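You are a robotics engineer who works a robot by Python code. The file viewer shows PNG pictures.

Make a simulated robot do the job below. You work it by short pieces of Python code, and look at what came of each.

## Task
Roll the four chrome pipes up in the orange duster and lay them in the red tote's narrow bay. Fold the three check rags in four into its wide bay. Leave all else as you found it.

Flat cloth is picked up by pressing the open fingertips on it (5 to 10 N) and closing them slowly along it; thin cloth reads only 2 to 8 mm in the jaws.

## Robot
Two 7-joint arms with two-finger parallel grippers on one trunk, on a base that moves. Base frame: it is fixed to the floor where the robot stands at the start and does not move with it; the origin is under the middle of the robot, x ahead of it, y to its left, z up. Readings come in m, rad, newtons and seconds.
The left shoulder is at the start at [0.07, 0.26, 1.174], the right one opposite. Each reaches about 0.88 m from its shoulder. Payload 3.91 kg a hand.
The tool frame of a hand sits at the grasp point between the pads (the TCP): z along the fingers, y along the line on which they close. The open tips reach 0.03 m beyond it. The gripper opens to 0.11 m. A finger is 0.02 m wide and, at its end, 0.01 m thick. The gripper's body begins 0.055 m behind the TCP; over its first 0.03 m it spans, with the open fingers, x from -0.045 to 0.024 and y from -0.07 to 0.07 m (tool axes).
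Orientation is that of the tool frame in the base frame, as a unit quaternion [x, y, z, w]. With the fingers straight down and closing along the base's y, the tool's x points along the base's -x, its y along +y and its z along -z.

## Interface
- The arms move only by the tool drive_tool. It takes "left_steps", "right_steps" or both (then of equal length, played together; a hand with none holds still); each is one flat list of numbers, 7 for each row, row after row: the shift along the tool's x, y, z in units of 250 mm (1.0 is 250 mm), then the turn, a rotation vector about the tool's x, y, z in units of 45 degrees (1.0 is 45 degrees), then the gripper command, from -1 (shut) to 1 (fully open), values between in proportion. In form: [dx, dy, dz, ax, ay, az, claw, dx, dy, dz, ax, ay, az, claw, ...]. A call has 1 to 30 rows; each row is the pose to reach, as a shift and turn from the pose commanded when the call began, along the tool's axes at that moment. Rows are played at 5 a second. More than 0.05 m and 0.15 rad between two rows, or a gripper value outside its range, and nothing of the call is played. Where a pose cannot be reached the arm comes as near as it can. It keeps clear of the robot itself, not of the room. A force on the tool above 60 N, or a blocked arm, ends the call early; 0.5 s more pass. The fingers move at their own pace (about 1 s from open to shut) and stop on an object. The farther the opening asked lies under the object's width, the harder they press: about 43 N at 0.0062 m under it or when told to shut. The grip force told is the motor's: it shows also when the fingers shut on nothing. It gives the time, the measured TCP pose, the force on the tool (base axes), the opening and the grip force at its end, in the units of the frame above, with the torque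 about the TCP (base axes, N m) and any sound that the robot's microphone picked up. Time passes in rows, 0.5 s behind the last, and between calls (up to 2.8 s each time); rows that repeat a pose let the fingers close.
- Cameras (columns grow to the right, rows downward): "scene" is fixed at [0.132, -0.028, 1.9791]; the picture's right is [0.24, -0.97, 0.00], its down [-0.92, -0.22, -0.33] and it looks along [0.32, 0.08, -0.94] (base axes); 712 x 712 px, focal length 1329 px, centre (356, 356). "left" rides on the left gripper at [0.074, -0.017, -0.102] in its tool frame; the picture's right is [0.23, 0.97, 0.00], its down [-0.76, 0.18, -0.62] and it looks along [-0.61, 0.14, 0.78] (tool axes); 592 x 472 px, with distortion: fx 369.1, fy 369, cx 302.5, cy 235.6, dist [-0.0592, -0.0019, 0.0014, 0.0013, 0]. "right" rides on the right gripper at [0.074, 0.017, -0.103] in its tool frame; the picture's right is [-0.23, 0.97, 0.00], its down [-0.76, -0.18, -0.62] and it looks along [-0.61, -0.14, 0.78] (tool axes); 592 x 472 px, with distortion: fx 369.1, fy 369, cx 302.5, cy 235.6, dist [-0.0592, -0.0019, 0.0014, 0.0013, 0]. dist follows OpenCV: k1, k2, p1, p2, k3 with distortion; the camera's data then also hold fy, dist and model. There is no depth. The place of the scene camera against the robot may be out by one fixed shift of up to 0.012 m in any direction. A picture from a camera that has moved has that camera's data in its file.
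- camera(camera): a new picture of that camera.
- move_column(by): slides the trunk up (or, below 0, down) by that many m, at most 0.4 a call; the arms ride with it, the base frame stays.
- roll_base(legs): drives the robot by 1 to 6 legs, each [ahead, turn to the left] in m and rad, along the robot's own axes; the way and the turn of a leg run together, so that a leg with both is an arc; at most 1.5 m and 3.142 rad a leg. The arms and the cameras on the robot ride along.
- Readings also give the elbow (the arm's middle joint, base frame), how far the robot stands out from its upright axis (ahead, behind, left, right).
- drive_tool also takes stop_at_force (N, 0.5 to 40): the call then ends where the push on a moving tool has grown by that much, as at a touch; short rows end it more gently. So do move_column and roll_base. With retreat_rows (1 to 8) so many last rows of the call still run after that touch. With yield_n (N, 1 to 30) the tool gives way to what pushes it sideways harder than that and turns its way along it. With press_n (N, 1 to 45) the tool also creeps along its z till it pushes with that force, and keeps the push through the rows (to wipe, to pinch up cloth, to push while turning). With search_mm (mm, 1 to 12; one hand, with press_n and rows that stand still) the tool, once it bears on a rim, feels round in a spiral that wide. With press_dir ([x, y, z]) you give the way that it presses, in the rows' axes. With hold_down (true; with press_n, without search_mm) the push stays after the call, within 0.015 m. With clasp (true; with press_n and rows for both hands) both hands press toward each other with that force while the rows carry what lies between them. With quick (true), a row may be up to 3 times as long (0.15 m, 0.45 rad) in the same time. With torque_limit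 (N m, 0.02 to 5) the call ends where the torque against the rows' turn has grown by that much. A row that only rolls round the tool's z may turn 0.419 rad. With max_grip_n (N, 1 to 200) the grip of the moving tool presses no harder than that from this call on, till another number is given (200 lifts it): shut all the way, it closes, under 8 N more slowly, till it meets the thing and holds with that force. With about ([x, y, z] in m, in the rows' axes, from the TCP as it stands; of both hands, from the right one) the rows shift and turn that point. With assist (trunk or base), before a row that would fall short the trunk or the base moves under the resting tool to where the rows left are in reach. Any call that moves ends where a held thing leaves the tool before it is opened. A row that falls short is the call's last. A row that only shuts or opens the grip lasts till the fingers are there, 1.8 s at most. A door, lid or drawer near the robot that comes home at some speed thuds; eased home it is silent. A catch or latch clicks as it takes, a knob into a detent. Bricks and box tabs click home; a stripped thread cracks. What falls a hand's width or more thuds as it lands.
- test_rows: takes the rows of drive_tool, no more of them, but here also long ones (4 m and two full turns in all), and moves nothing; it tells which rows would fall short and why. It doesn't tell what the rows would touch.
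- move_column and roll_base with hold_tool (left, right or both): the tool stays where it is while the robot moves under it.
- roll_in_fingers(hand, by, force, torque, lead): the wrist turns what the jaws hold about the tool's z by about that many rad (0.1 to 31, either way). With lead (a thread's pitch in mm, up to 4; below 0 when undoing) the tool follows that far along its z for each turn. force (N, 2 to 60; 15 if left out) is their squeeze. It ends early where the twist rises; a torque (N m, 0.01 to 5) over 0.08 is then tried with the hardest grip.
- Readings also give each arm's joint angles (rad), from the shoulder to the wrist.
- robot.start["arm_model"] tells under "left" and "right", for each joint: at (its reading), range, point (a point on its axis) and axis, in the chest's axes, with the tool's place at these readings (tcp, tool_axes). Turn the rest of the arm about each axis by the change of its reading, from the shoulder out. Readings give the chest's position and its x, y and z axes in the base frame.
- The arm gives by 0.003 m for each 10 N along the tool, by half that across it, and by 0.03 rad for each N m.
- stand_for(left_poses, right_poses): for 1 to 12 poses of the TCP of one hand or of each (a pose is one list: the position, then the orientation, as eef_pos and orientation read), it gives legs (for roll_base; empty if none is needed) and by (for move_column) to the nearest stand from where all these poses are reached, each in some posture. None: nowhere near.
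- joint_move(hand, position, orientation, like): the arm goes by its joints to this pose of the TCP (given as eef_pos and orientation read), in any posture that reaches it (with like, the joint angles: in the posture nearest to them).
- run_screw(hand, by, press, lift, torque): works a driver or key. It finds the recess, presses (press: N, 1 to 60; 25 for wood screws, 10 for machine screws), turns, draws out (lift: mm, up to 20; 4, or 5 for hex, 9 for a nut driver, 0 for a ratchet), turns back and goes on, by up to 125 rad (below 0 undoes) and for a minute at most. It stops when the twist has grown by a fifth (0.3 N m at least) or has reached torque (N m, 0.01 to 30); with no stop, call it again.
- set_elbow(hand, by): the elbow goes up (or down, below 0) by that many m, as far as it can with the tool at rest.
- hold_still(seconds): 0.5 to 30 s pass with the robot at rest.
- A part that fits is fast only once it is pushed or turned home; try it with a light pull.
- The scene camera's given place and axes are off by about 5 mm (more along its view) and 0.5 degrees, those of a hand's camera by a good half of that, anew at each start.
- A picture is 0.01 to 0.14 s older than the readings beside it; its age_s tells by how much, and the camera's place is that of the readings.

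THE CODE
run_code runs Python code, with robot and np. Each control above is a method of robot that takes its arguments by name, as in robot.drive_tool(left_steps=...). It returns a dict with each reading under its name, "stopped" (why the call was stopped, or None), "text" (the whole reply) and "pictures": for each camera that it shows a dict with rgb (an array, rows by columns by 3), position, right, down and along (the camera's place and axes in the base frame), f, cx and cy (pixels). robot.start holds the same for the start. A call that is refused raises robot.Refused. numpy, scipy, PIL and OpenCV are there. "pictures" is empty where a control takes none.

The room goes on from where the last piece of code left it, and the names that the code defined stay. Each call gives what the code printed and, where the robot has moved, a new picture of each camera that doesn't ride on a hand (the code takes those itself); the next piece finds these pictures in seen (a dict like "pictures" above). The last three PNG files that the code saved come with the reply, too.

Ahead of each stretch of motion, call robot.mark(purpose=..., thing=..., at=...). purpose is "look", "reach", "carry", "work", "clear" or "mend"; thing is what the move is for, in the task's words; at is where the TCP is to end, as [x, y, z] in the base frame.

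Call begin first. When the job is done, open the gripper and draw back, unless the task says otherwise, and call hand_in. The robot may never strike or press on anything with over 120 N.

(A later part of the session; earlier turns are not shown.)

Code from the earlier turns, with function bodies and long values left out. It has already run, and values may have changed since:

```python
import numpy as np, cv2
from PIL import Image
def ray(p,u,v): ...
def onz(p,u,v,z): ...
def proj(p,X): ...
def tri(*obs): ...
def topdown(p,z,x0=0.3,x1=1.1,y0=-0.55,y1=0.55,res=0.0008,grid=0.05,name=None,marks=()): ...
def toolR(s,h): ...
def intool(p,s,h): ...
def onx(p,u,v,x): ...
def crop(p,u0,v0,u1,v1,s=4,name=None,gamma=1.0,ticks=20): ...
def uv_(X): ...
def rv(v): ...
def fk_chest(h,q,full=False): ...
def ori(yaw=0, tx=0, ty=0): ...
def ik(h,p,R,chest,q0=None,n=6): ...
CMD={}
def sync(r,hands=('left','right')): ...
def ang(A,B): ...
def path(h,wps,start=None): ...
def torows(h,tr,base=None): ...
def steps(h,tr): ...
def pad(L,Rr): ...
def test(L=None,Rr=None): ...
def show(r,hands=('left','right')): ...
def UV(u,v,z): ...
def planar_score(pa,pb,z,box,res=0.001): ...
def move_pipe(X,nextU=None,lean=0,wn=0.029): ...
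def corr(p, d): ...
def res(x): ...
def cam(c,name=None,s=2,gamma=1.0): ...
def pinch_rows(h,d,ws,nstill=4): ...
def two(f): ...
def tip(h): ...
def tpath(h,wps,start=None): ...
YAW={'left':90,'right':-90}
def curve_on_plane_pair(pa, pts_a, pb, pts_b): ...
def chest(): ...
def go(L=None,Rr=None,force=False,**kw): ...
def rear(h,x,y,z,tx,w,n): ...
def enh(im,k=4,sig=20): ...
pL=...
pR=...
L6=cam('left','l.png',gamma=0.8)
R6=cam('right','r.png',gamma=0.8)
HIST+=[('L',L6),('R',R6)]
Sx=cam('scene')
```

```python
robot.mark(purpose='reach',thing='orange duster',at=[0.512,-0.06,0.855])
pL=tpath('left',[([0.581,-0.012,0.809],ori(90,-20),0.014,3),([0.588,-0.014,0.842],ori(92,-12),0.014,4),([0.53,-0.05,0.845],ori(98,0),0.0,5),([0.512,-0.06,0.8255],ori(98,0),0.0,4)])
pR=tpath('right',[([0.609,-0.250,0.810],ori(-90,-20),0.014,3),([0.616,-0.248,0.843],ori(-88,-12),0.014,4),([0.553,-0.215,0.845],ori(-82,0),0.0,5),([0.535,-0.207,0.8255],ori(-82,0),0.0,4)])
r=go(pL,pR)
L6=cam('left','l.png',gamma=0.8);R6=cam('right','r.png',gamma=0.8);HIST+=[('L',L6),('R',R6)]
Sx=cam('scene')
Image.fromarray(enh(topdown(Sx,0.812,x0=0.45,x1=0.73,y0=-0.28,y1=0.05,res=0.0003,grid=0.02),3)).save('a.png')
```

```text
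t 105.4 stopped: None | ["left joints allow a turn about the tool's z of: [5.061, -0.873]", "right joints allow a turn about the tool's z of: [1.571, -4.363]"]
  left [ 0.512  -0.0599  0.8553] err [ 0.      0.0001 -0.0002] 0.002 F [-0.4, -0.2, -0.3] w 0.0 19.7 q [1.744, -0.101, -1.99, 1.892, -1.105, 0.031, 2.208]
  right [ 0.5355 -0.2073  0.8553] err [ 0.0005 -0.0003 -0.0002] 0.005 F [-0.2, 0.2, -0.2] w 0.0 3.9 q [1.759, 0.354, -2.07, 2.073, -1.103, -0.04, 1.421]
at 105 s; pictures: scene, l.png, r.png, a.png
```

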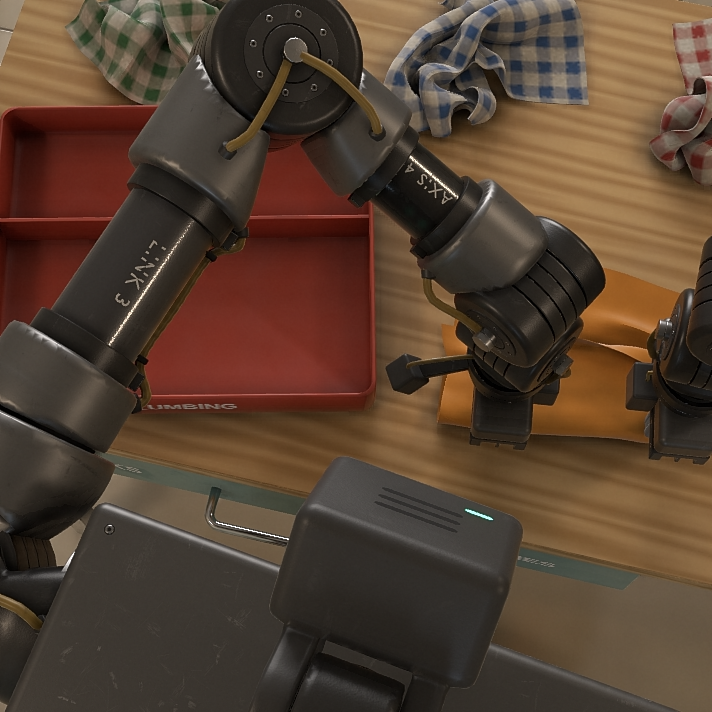

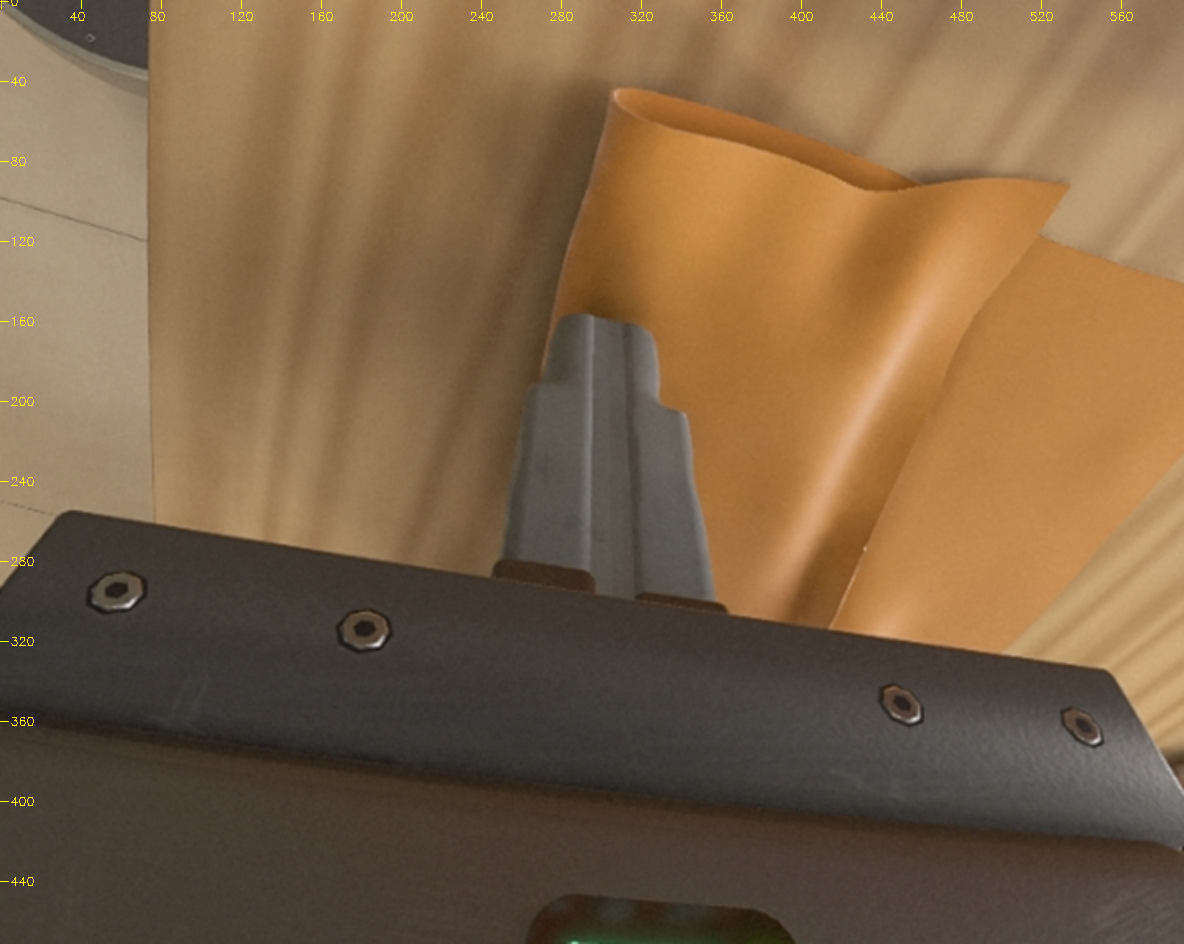

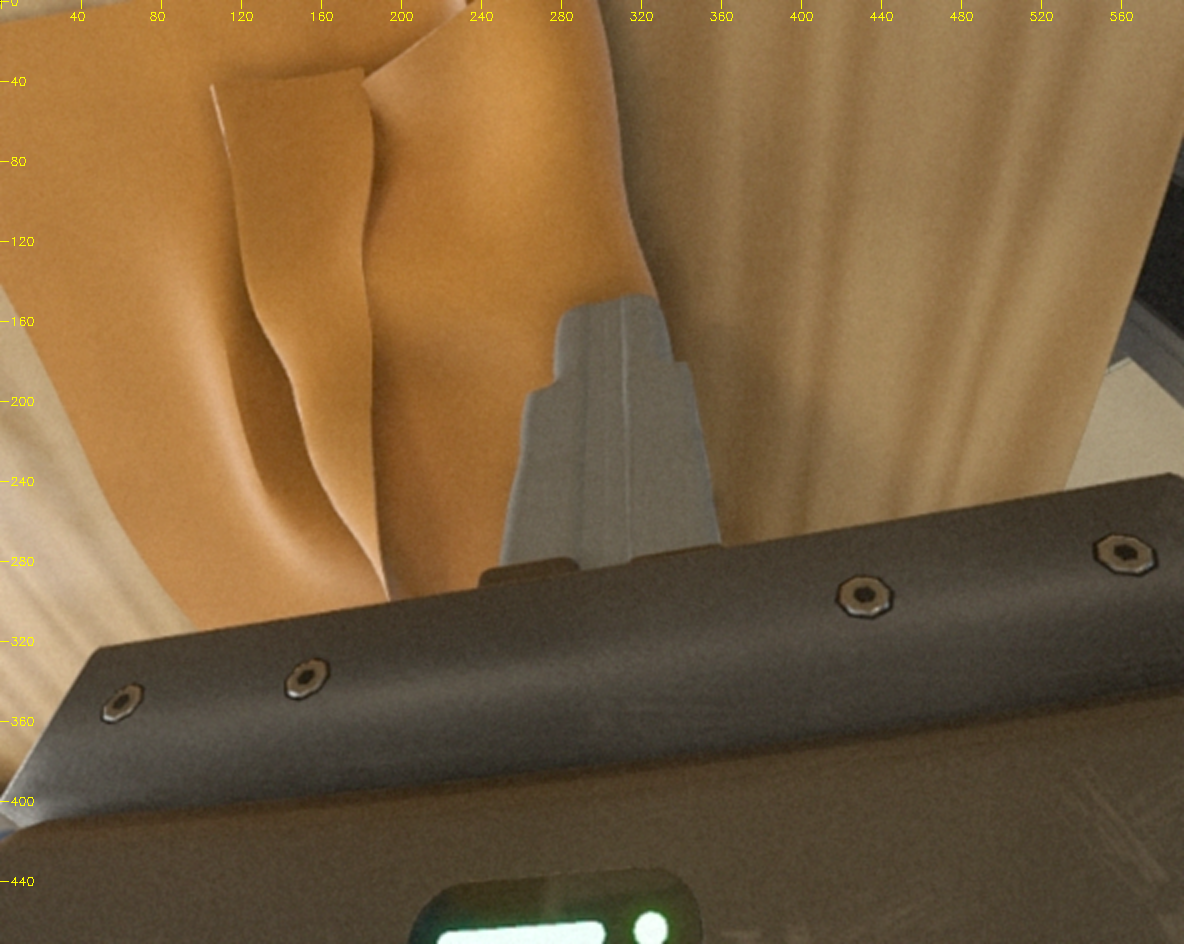

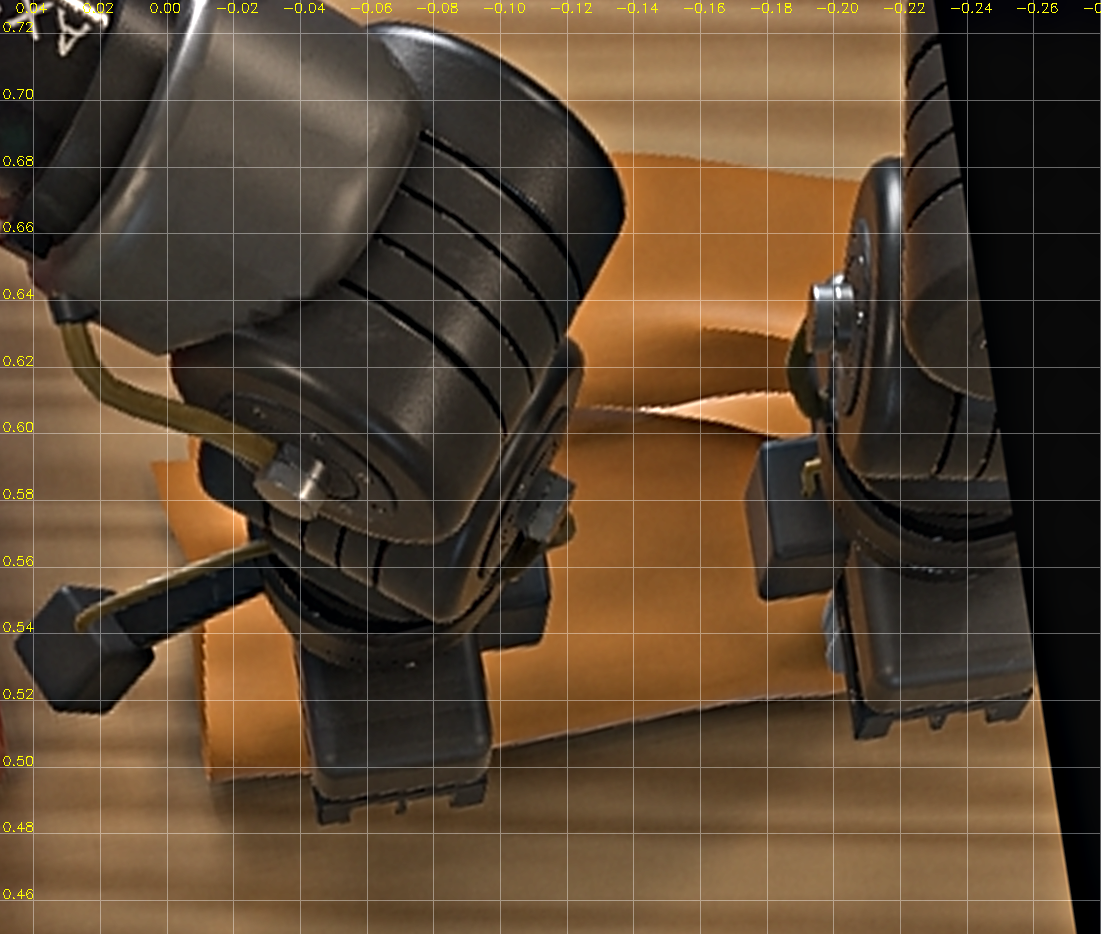

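```python
def stroke(dl,dr,n,nstill=4,N=4,dirv=(0.992,0.125,0)):
    d=np.array(dirv);out=[]
    for h,D in(('left',dl),('right',dr)):
        p,R,w=CMD[h];tr=[(p,R,w)]*nstill
        tr+=[(p+d*D*k/n,R,w) for k in range(1,n+1)];out.append(tr)
    return go(out[0],out[1],press_n=N)
robot.mark(purpose='work',thing='orange duster',at=[0.56,-0.055,0.852])
r=stroke(0.048,0.042,8)
def look(x0=0.47,x1=0.78,z=0.812):
    global L6,R6,Sx
    L6=cam('left','l.png',gamma=0.8);R6=cam('right','r.png',gamma=0.8);HIST.extend([('L',L6),('R',R6)])
    Sx=cam('scene')
    Image.fromarray(enh(topdown(Sx,z,x0=x0,x1=x1,y0=-0.28,y1=0.05,res=0.00035,grid=0.02),3)).save('a.png')
look()
```

```text
t 108.3 stopped: None | ["left joints allow a turn about the tool's z of: [5.236, -1.047]", "right joints allow a turn about the tool's z of: [1.745, -4.363]"]
  left [ 0.5597 -0.0535  0.8491] err [ 0.0001  0.0005 -0.0064] 0.003 F [-0.7, -0.7, 2.6] w 0.0 19.2 q [1.731, -0.059, -2.021, 1.752, -1.089, 0.079, 2.037]
  right [ 0.5775 -0.2021  0.8493] err [ 0.0008 -0.0004 -0.0062] 0.005 F [-0.6, 0.8, 4.3] w 0.0 4.1 q [1.738, 0.321, -2.066, 1.894, -1.1, 0.021, 1.293]
at 108 s; pictures: scene, l.png, r.png, a.png
```

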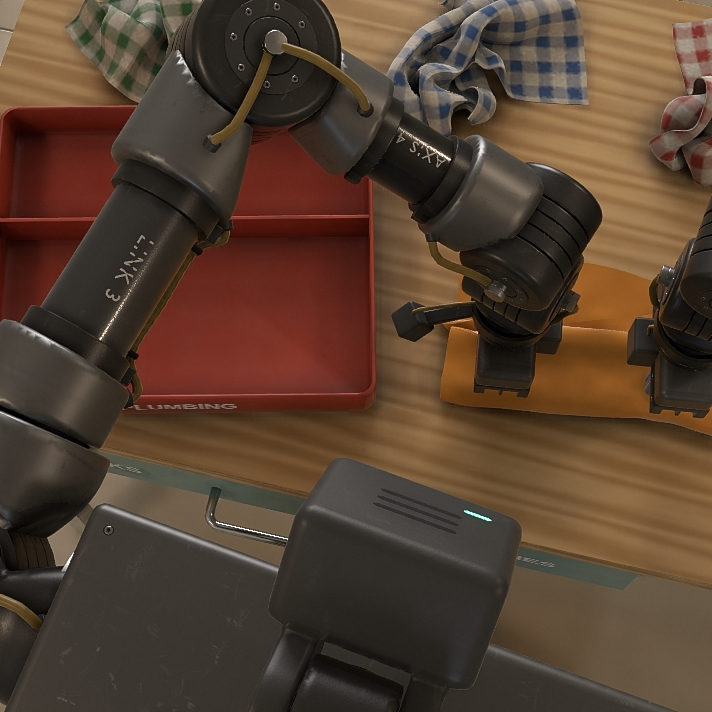

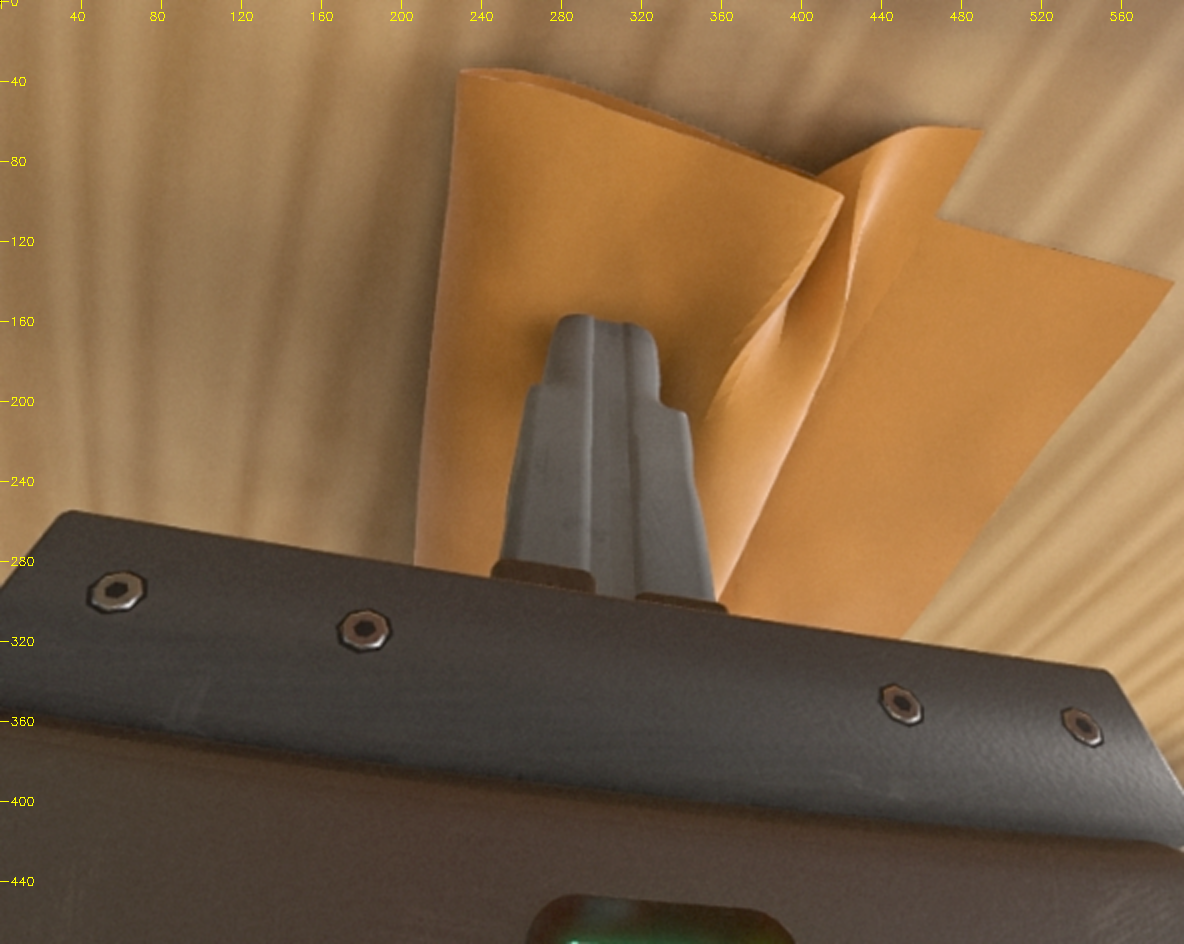

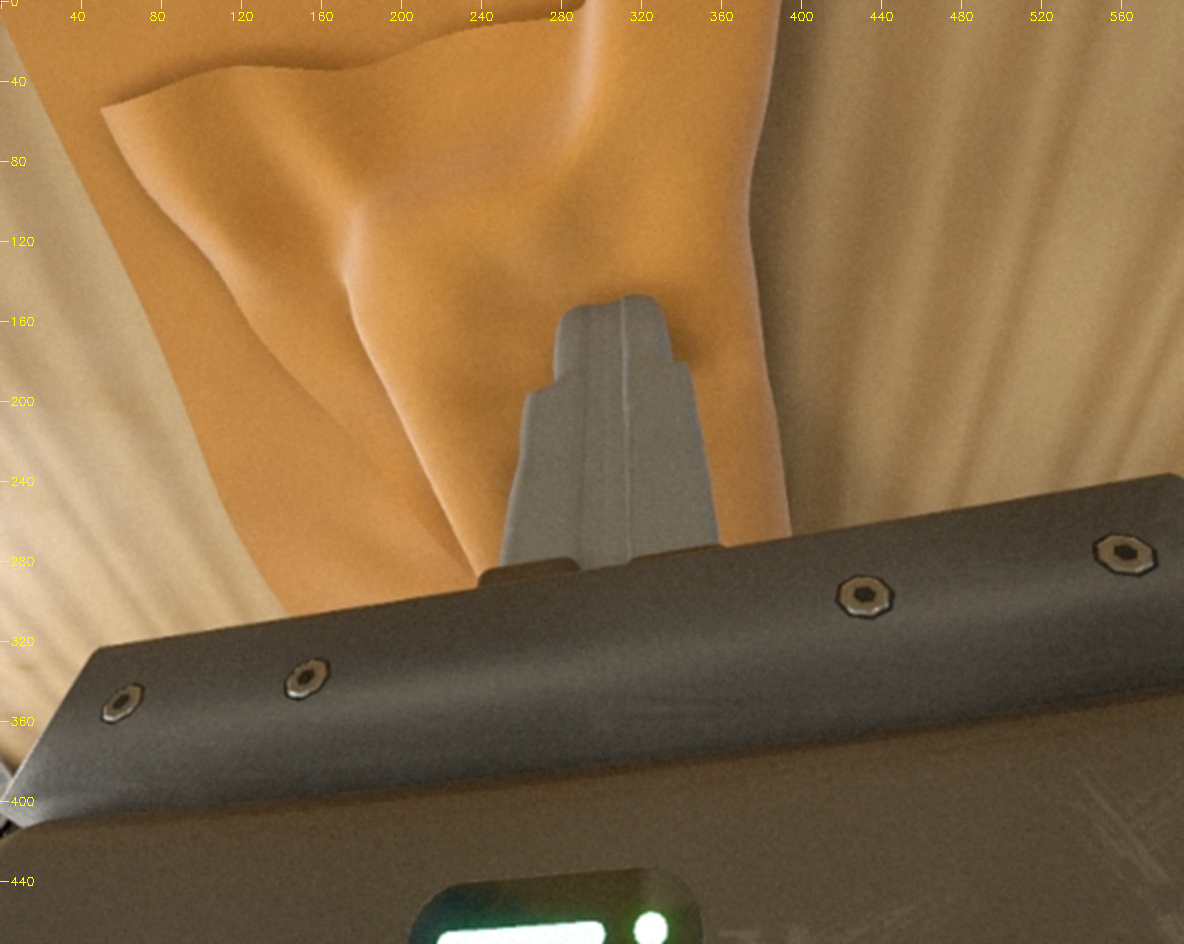

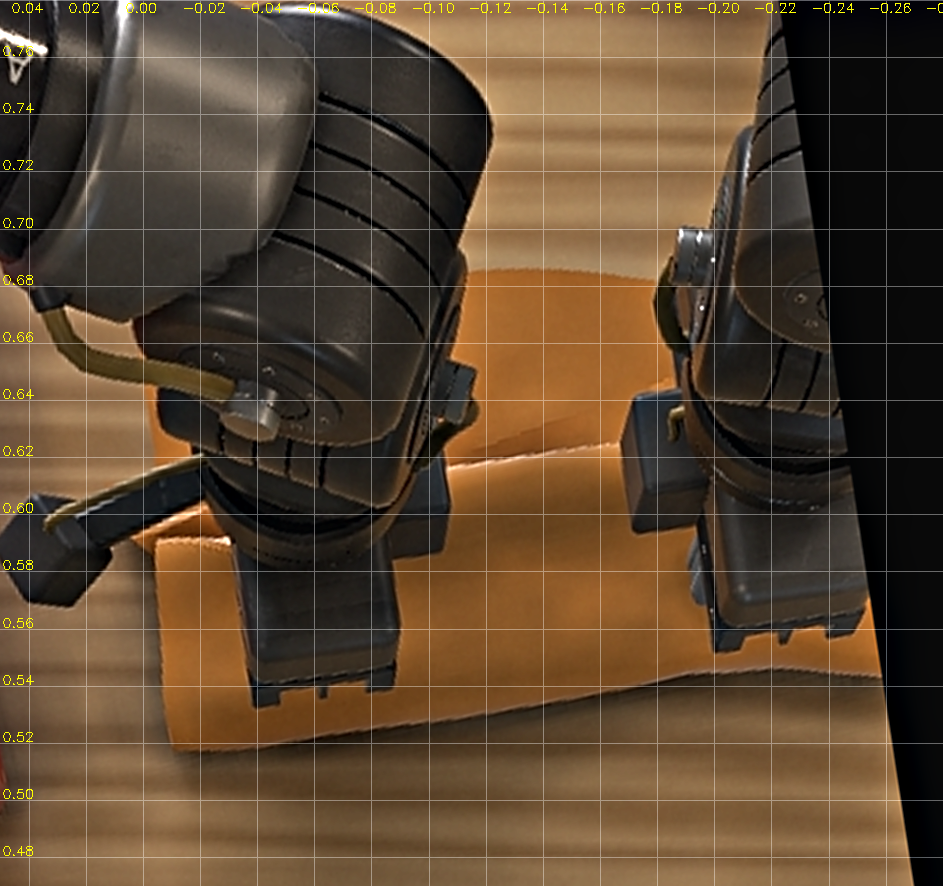

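```python
Image.fromarray(enh(topdown(L6,0.804,x0=0.5,x1=0.72,y0=-0.18,y1=0.04,res=0.00025,grid=0.02),4)).save('l.png')
Image.fromarray(enh(topdown(R6,0.804,x0=0.5,x1=0.72,y0=-0.30,y1=-0.08,res=0.00025,grid=0.02),4)).save('r.png')
```

```text
at 108 s; pictures: l.png, r.png
```

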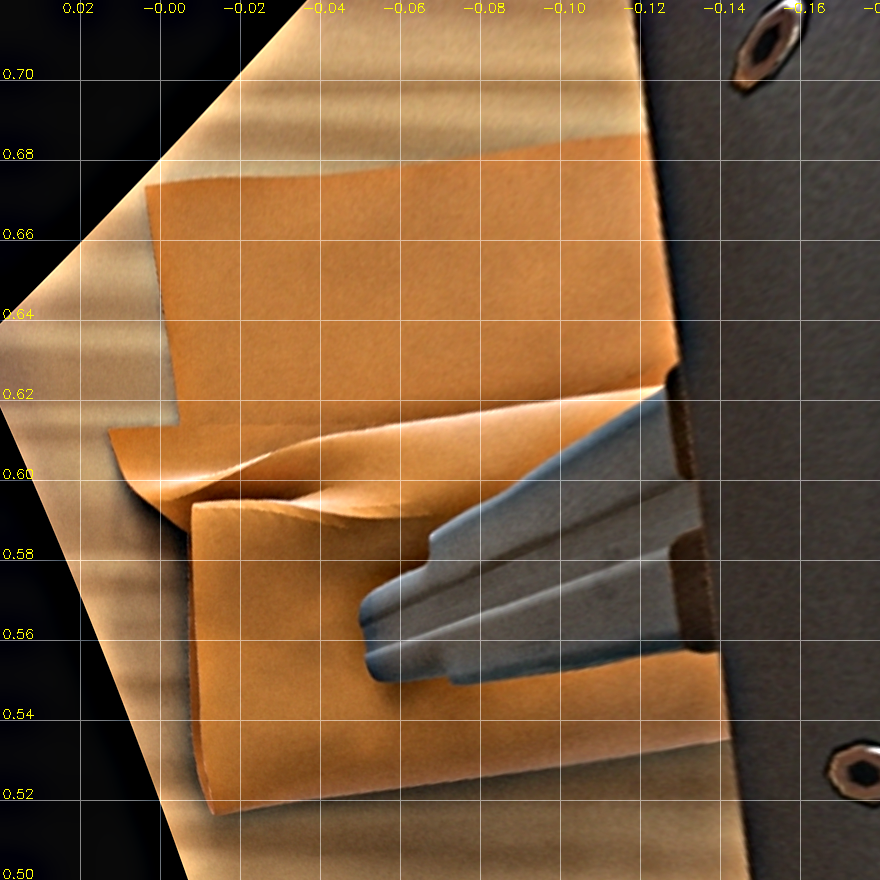

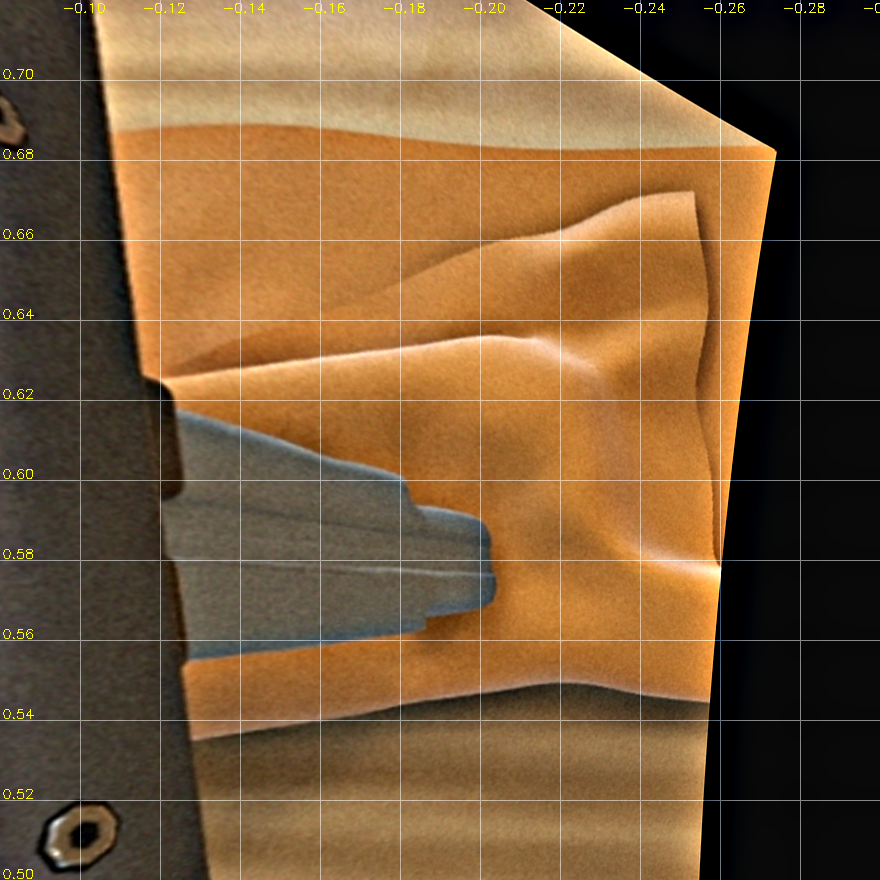

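```python
robot.mark(purpose='mend',thing='orange duster',at=[0.50,-0.07,0.85])
for h in('left','right'): CMD[h][0][2]-=0.001
pL=tpath('left',[([0.563,-0.054,0.834],ori(98),0.0,3),([0.586,-0.057,0.835],ori(98),0.0,3),([0.589,-0.057,0.8225],ori(98),0.0,3)])
pR=tpath('right',[([0.581,-0.202,0.834],ori(-82),0.0,3),([0.611,-0.202,0.835],ori(-82),0.0,3),([0.614,-0.202,0.8225],ori(-82),0.0,3)])
r=go(pL,pR)
r=stroke(-0.092,-0.108,16,nstill=3,dirv=(0.996,0.085,0))
look(x0=0.44,x1=0.74)
```

```text
t 110.6 stopped: None | ["left joints allow a turn about the tool's z of: [5.236, -1.047]", "right joints allow a turn about the tool's z of: [1.92, -4.363]"]
  left [ 0.5894 -0.0569  0.8524] err [ 0.0004  0.0001 -0.0001] 0.002 F [-0.7, 0.0, -0.2] w 0.0 19.4 q [1.731, -0.058, -2.028, 1.644, -1.094, 0.127, 1.939]
  right [ 0.6136 -0.202   0.8519] err [-0.0004  0.     -0.0006] 0.005 F [-0.4, 0.1, -0.4] w 0.0 3.3 q [1.737, 0.288, -2.065, 1.744, -1.11, 0.084, 1.192]
t 115.1 stopped: None | ["left joints allow a turn about the tool's z of: [5.411, -0.698]", "right joints allow a turn about the tool's z of: [1.396, -4.538]"]
  left [ 0.4966 -0.0658  0.8493] err [-0.0008 -0.001  -0.0032] 0.003 F [-1.3, -0.4, 5.6] w 0.0 19.7 q [1.7, -0.119, -1.953, 1.902, -1.154, -0.005, 2.239]
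  right [ 0.5053 -0.2112  0.848 ] err [-0.0011 -0.     -0.0045] 0.005 F [-0.8, -0.3, 2.2] w 0.0 3.2 q [1.716, 0.375, -2.039, 2.175, -1.154, -0.115, 1.499]
at 115 s; pictures: scene, l.png, r.png, a.png
```

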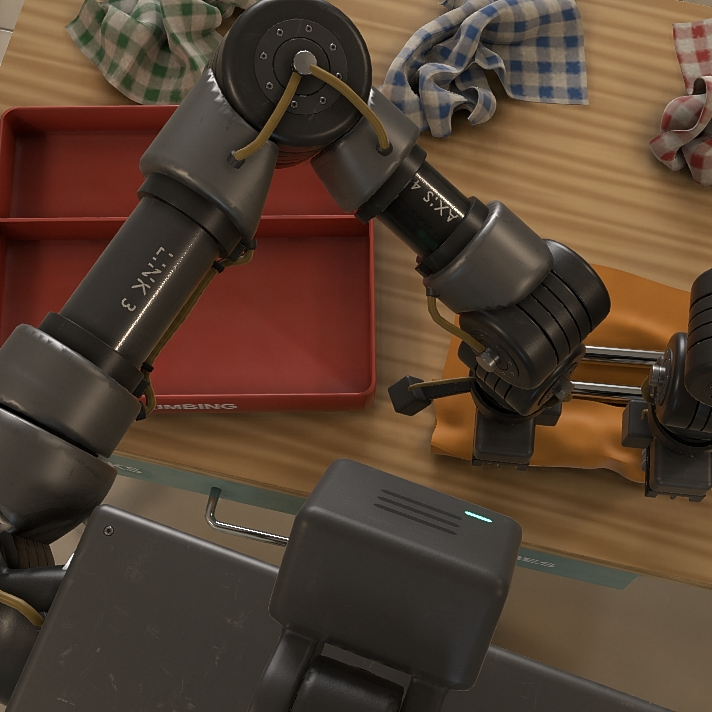

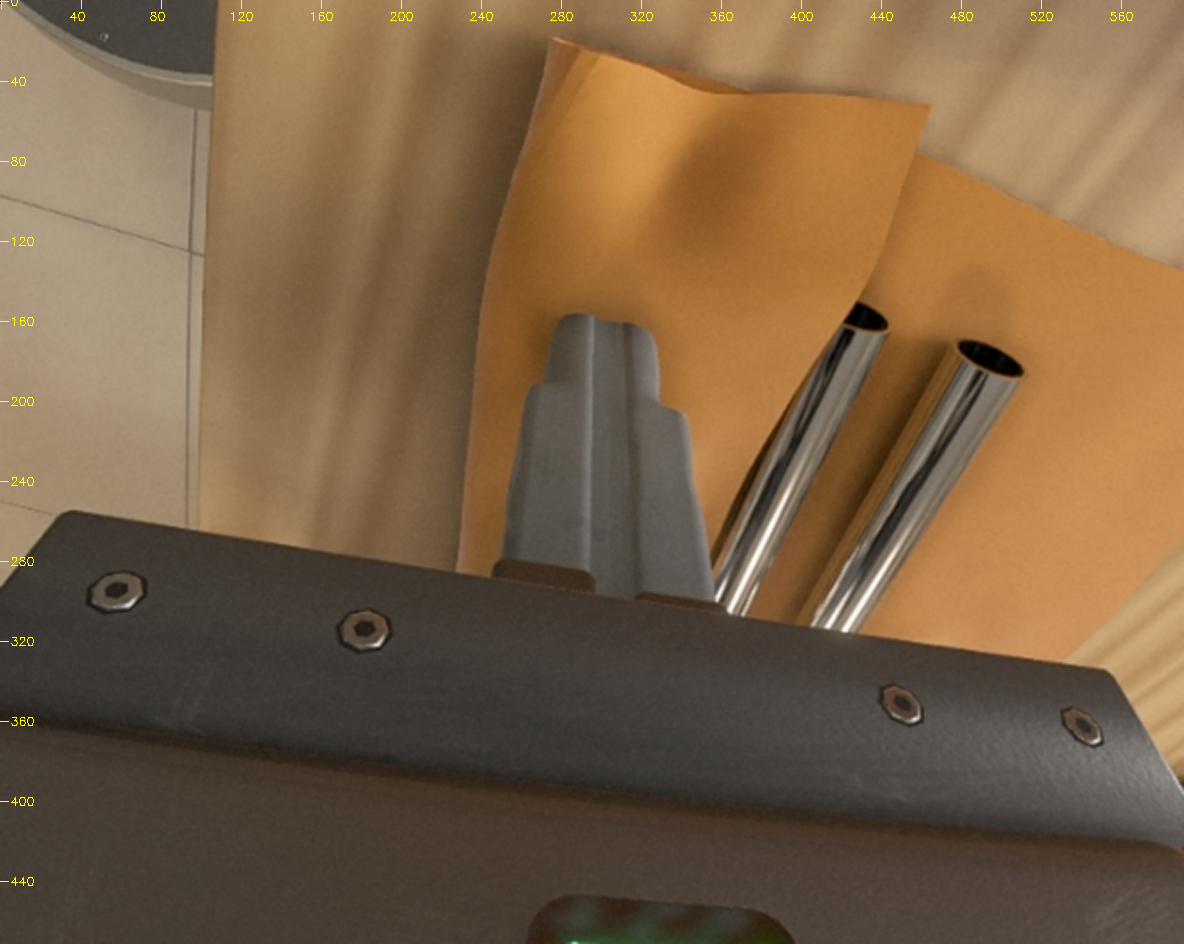

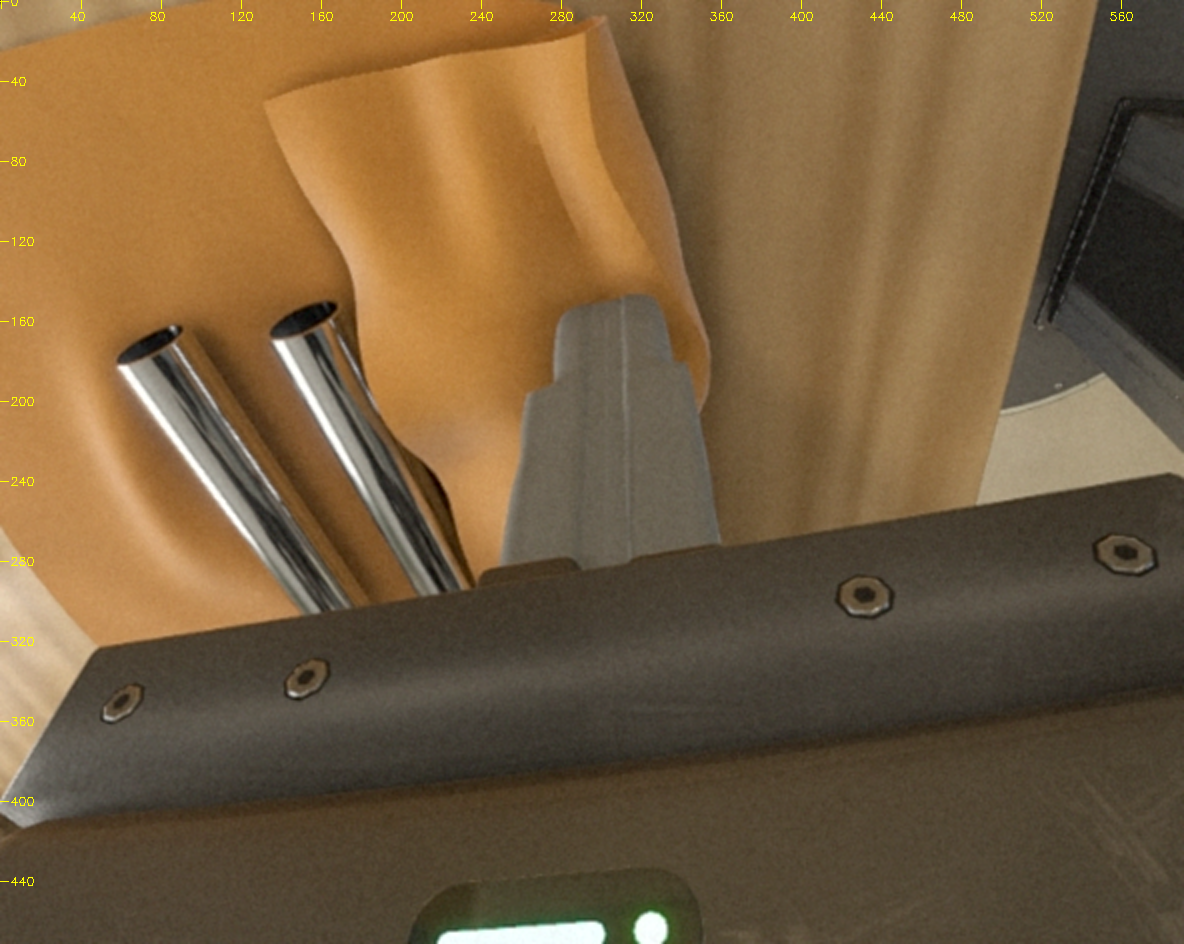

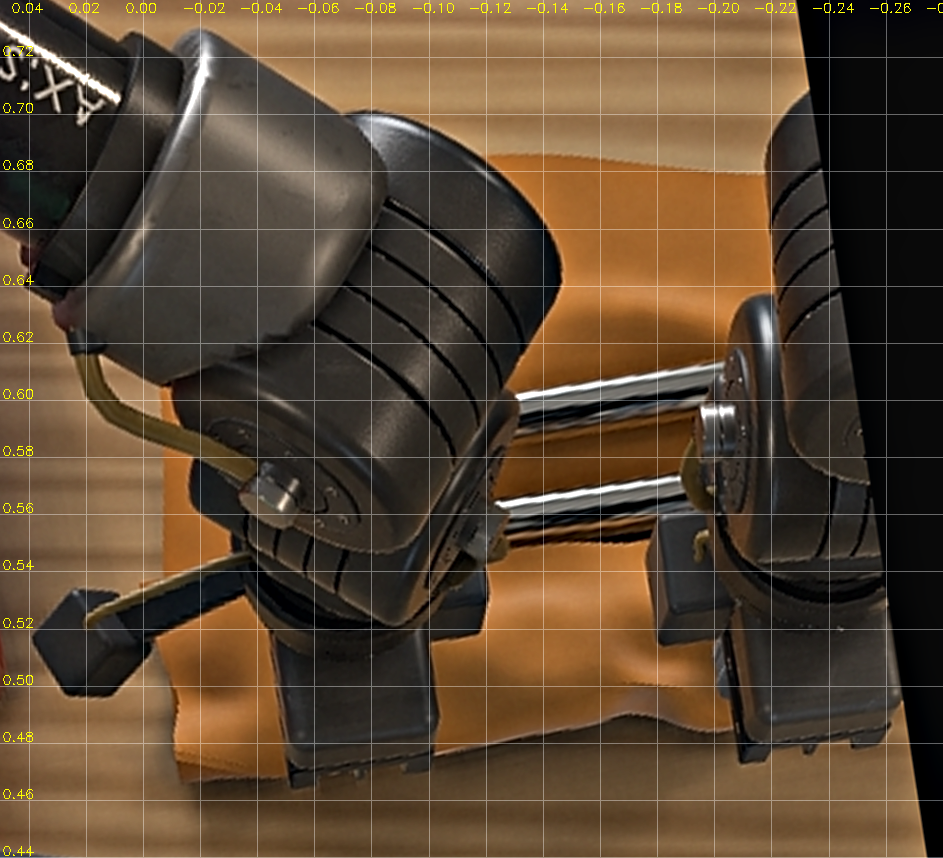

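```python
crop(Sx,540,320,680,480,s=7,name='a.png',gamma=0.8,ticks=10)
print('pipes L',[onz(L6,*q,0.8095)[:2] for q in[(427,158),(494,178)]])
print('pipes R',[onz(R6,*q,0.8095)[:2] for q in[(151,160),(74,173)]])
crop(L6,320,30,520,320,s=4,name='l.png',gamma=0.8,ticks=10);crop(R6,110,30,300,310,s=4,name='r.png',gamma=0.8,ticks=10)
print('corner L',tri((L6,464,52),(Sx,430,388)))
```

```text
pipes L [array([ 0.5451, -0.0408]), array([ 0.579 , -0.0381])]
pipes R [array([ 0.5724, -0.2176]), array([ 0.6092, -0.2153])]
corner L (array([0.5137, 0.0013, 0.8527]), [0.0017, 0.0017])
at 115 s; pictures: a.png, l.png, r.png
```

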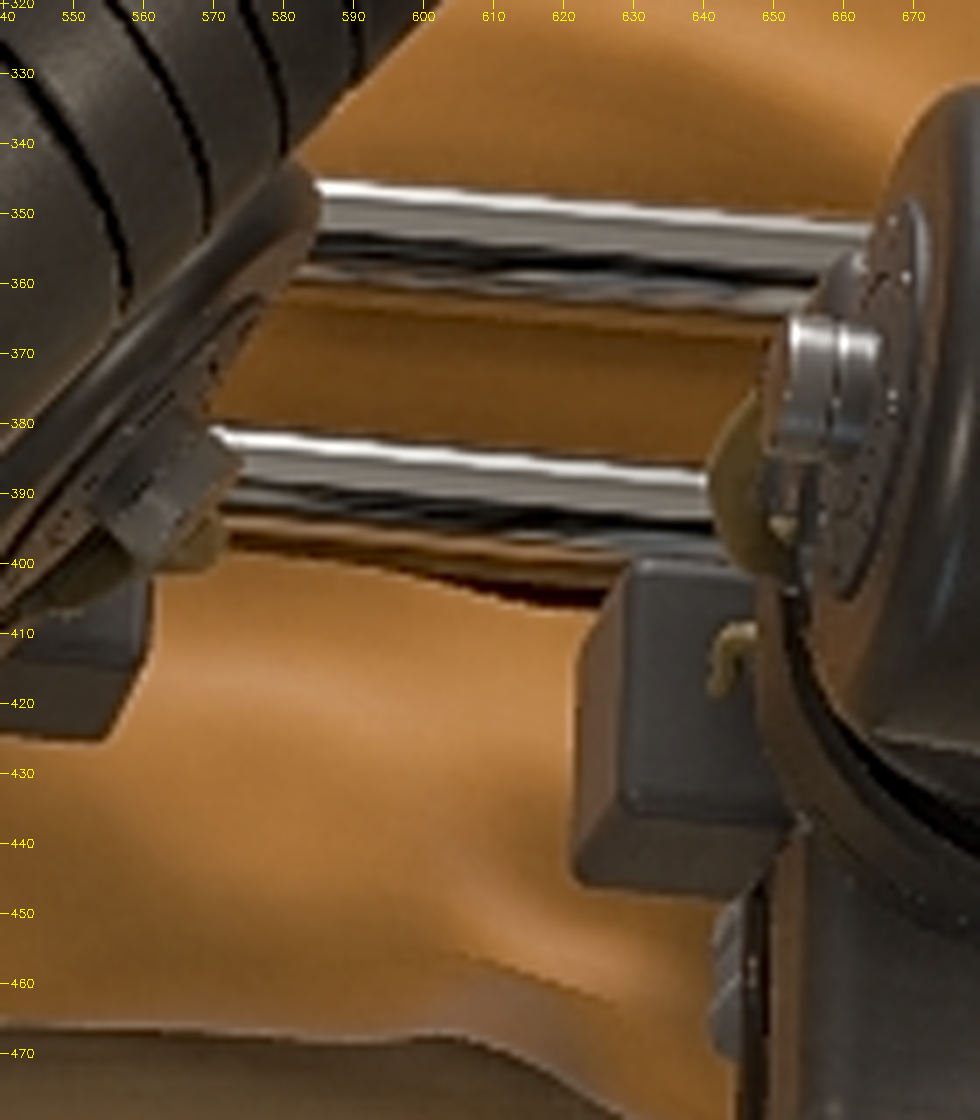

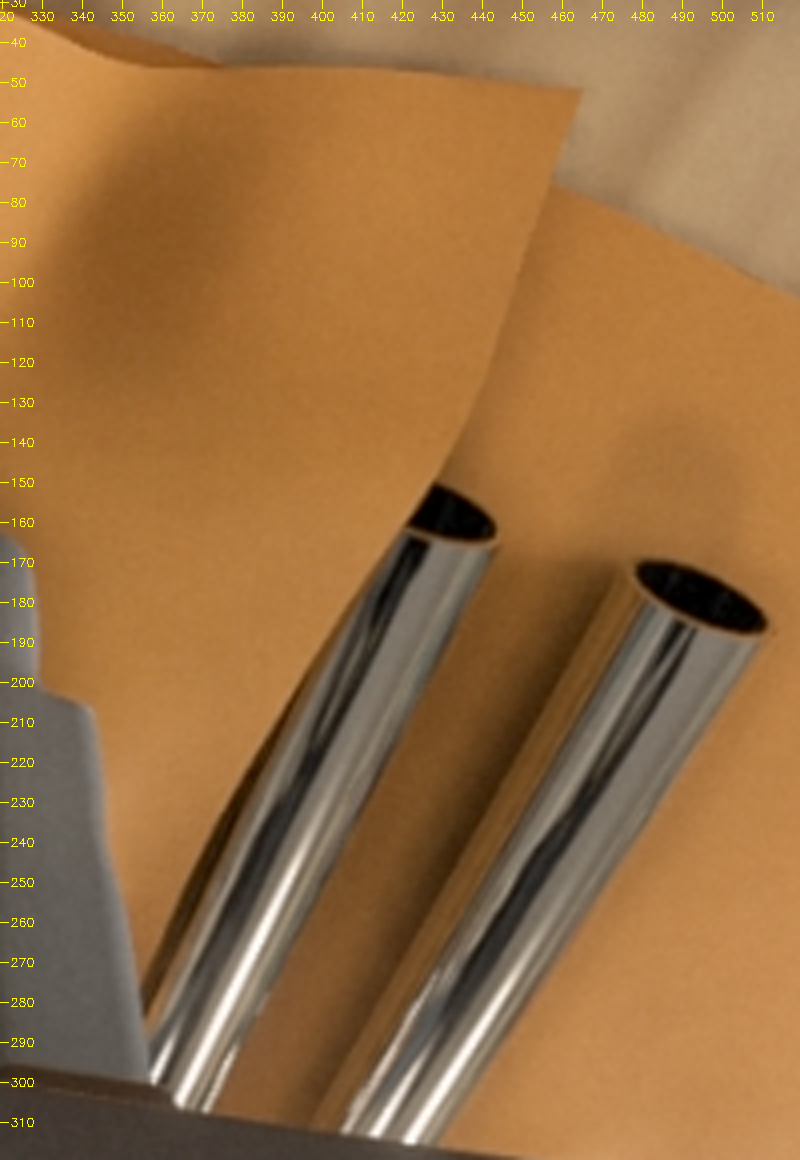

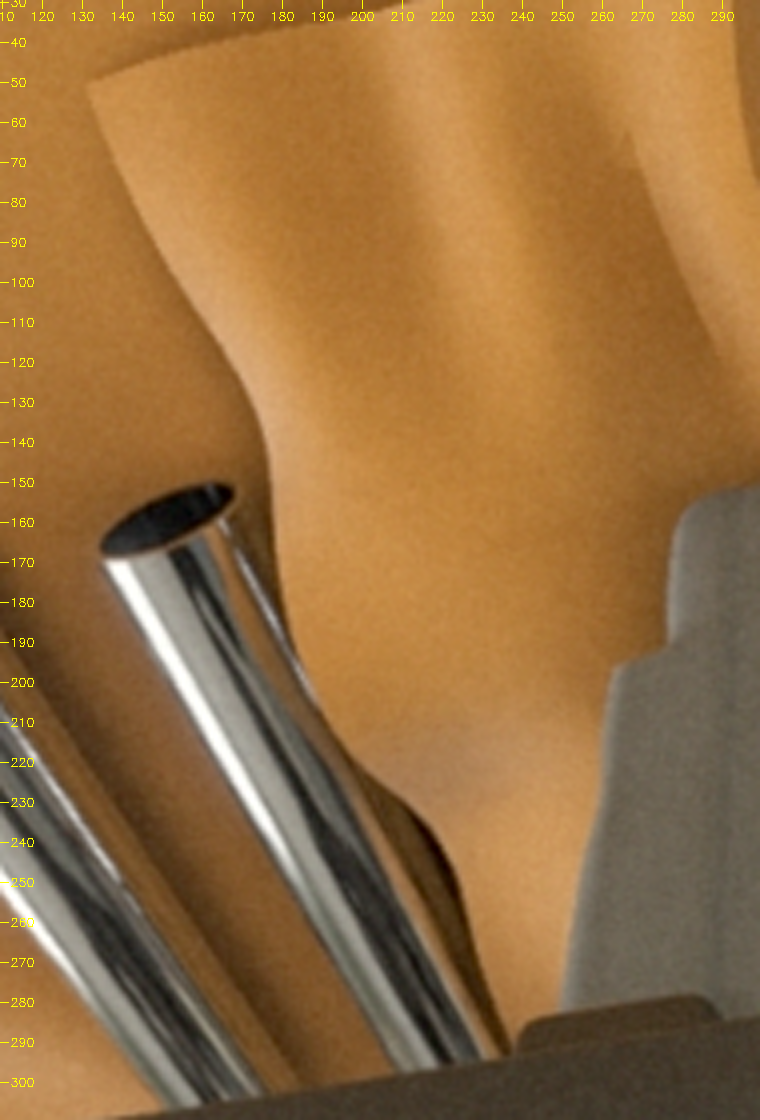

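```python
Lp,Rp=L6,R6
def front(h,x,y,z,tx,w,n,yaw=None):
    R=ori(YAW[h] if yaw is None else yaw,tx);c=R[:,1]*np.sign(R[0,1])
    return (np.array([x,y,z])-c*w/2,R,w,n)
for h in('left','right'): CMD[h][0][2]-=0.0012
robot.mark(purpose='mend',thing='orange duster',at=[0.56,-0.006,0.855])
pL=tpath('left',[([0.499,-0.062,0.842],ori(97),0.01,3),([0.535,-0.015,0.848],ori(92,-12),0.034,5),front('left',0.566,-0.006,0.822,-22,0.034,5)])
pR=tpath('right',[([0.508,-0.213,0.842],ori(-83),0.01,3),([0.56,-0.24,0.848],ori(-88,-12),0.034,5),front('right',0.596,-0.244,0.822,-22,0.034,5)])
r=go(pL,pR)
look(x0=0.44,x1=0.74)
```

```text
t 118.1 stopped: None | ["left joints allow a turn about the tool's z of: [4.887, -1.396]", "right joints allow a turn about the tool's z of: [1.92, -4.189]"]
  left [ 0.5622 -0.0056  0.8554] err [ 0.0007  0.0004 -0.0008] 0.006 F [-0.6, -0.2, -0.1] w 0.034 0.0 q [1.682, 0.08, -2.018, 1.595, -1.11, 0.485, 1.628]
  right [ 0.5929 -0.2432  0.8566] err [0.0014 0.0008 0.0004] 0.007 F [-0.3, 0.2, -0.4] w 0.0338 0.0 q [1.707, 0.271, -2.107, 1.48, -1.278, 0.513, 1.038]
at 118 s; pictures: scene, l.png, r.png, a.png
```

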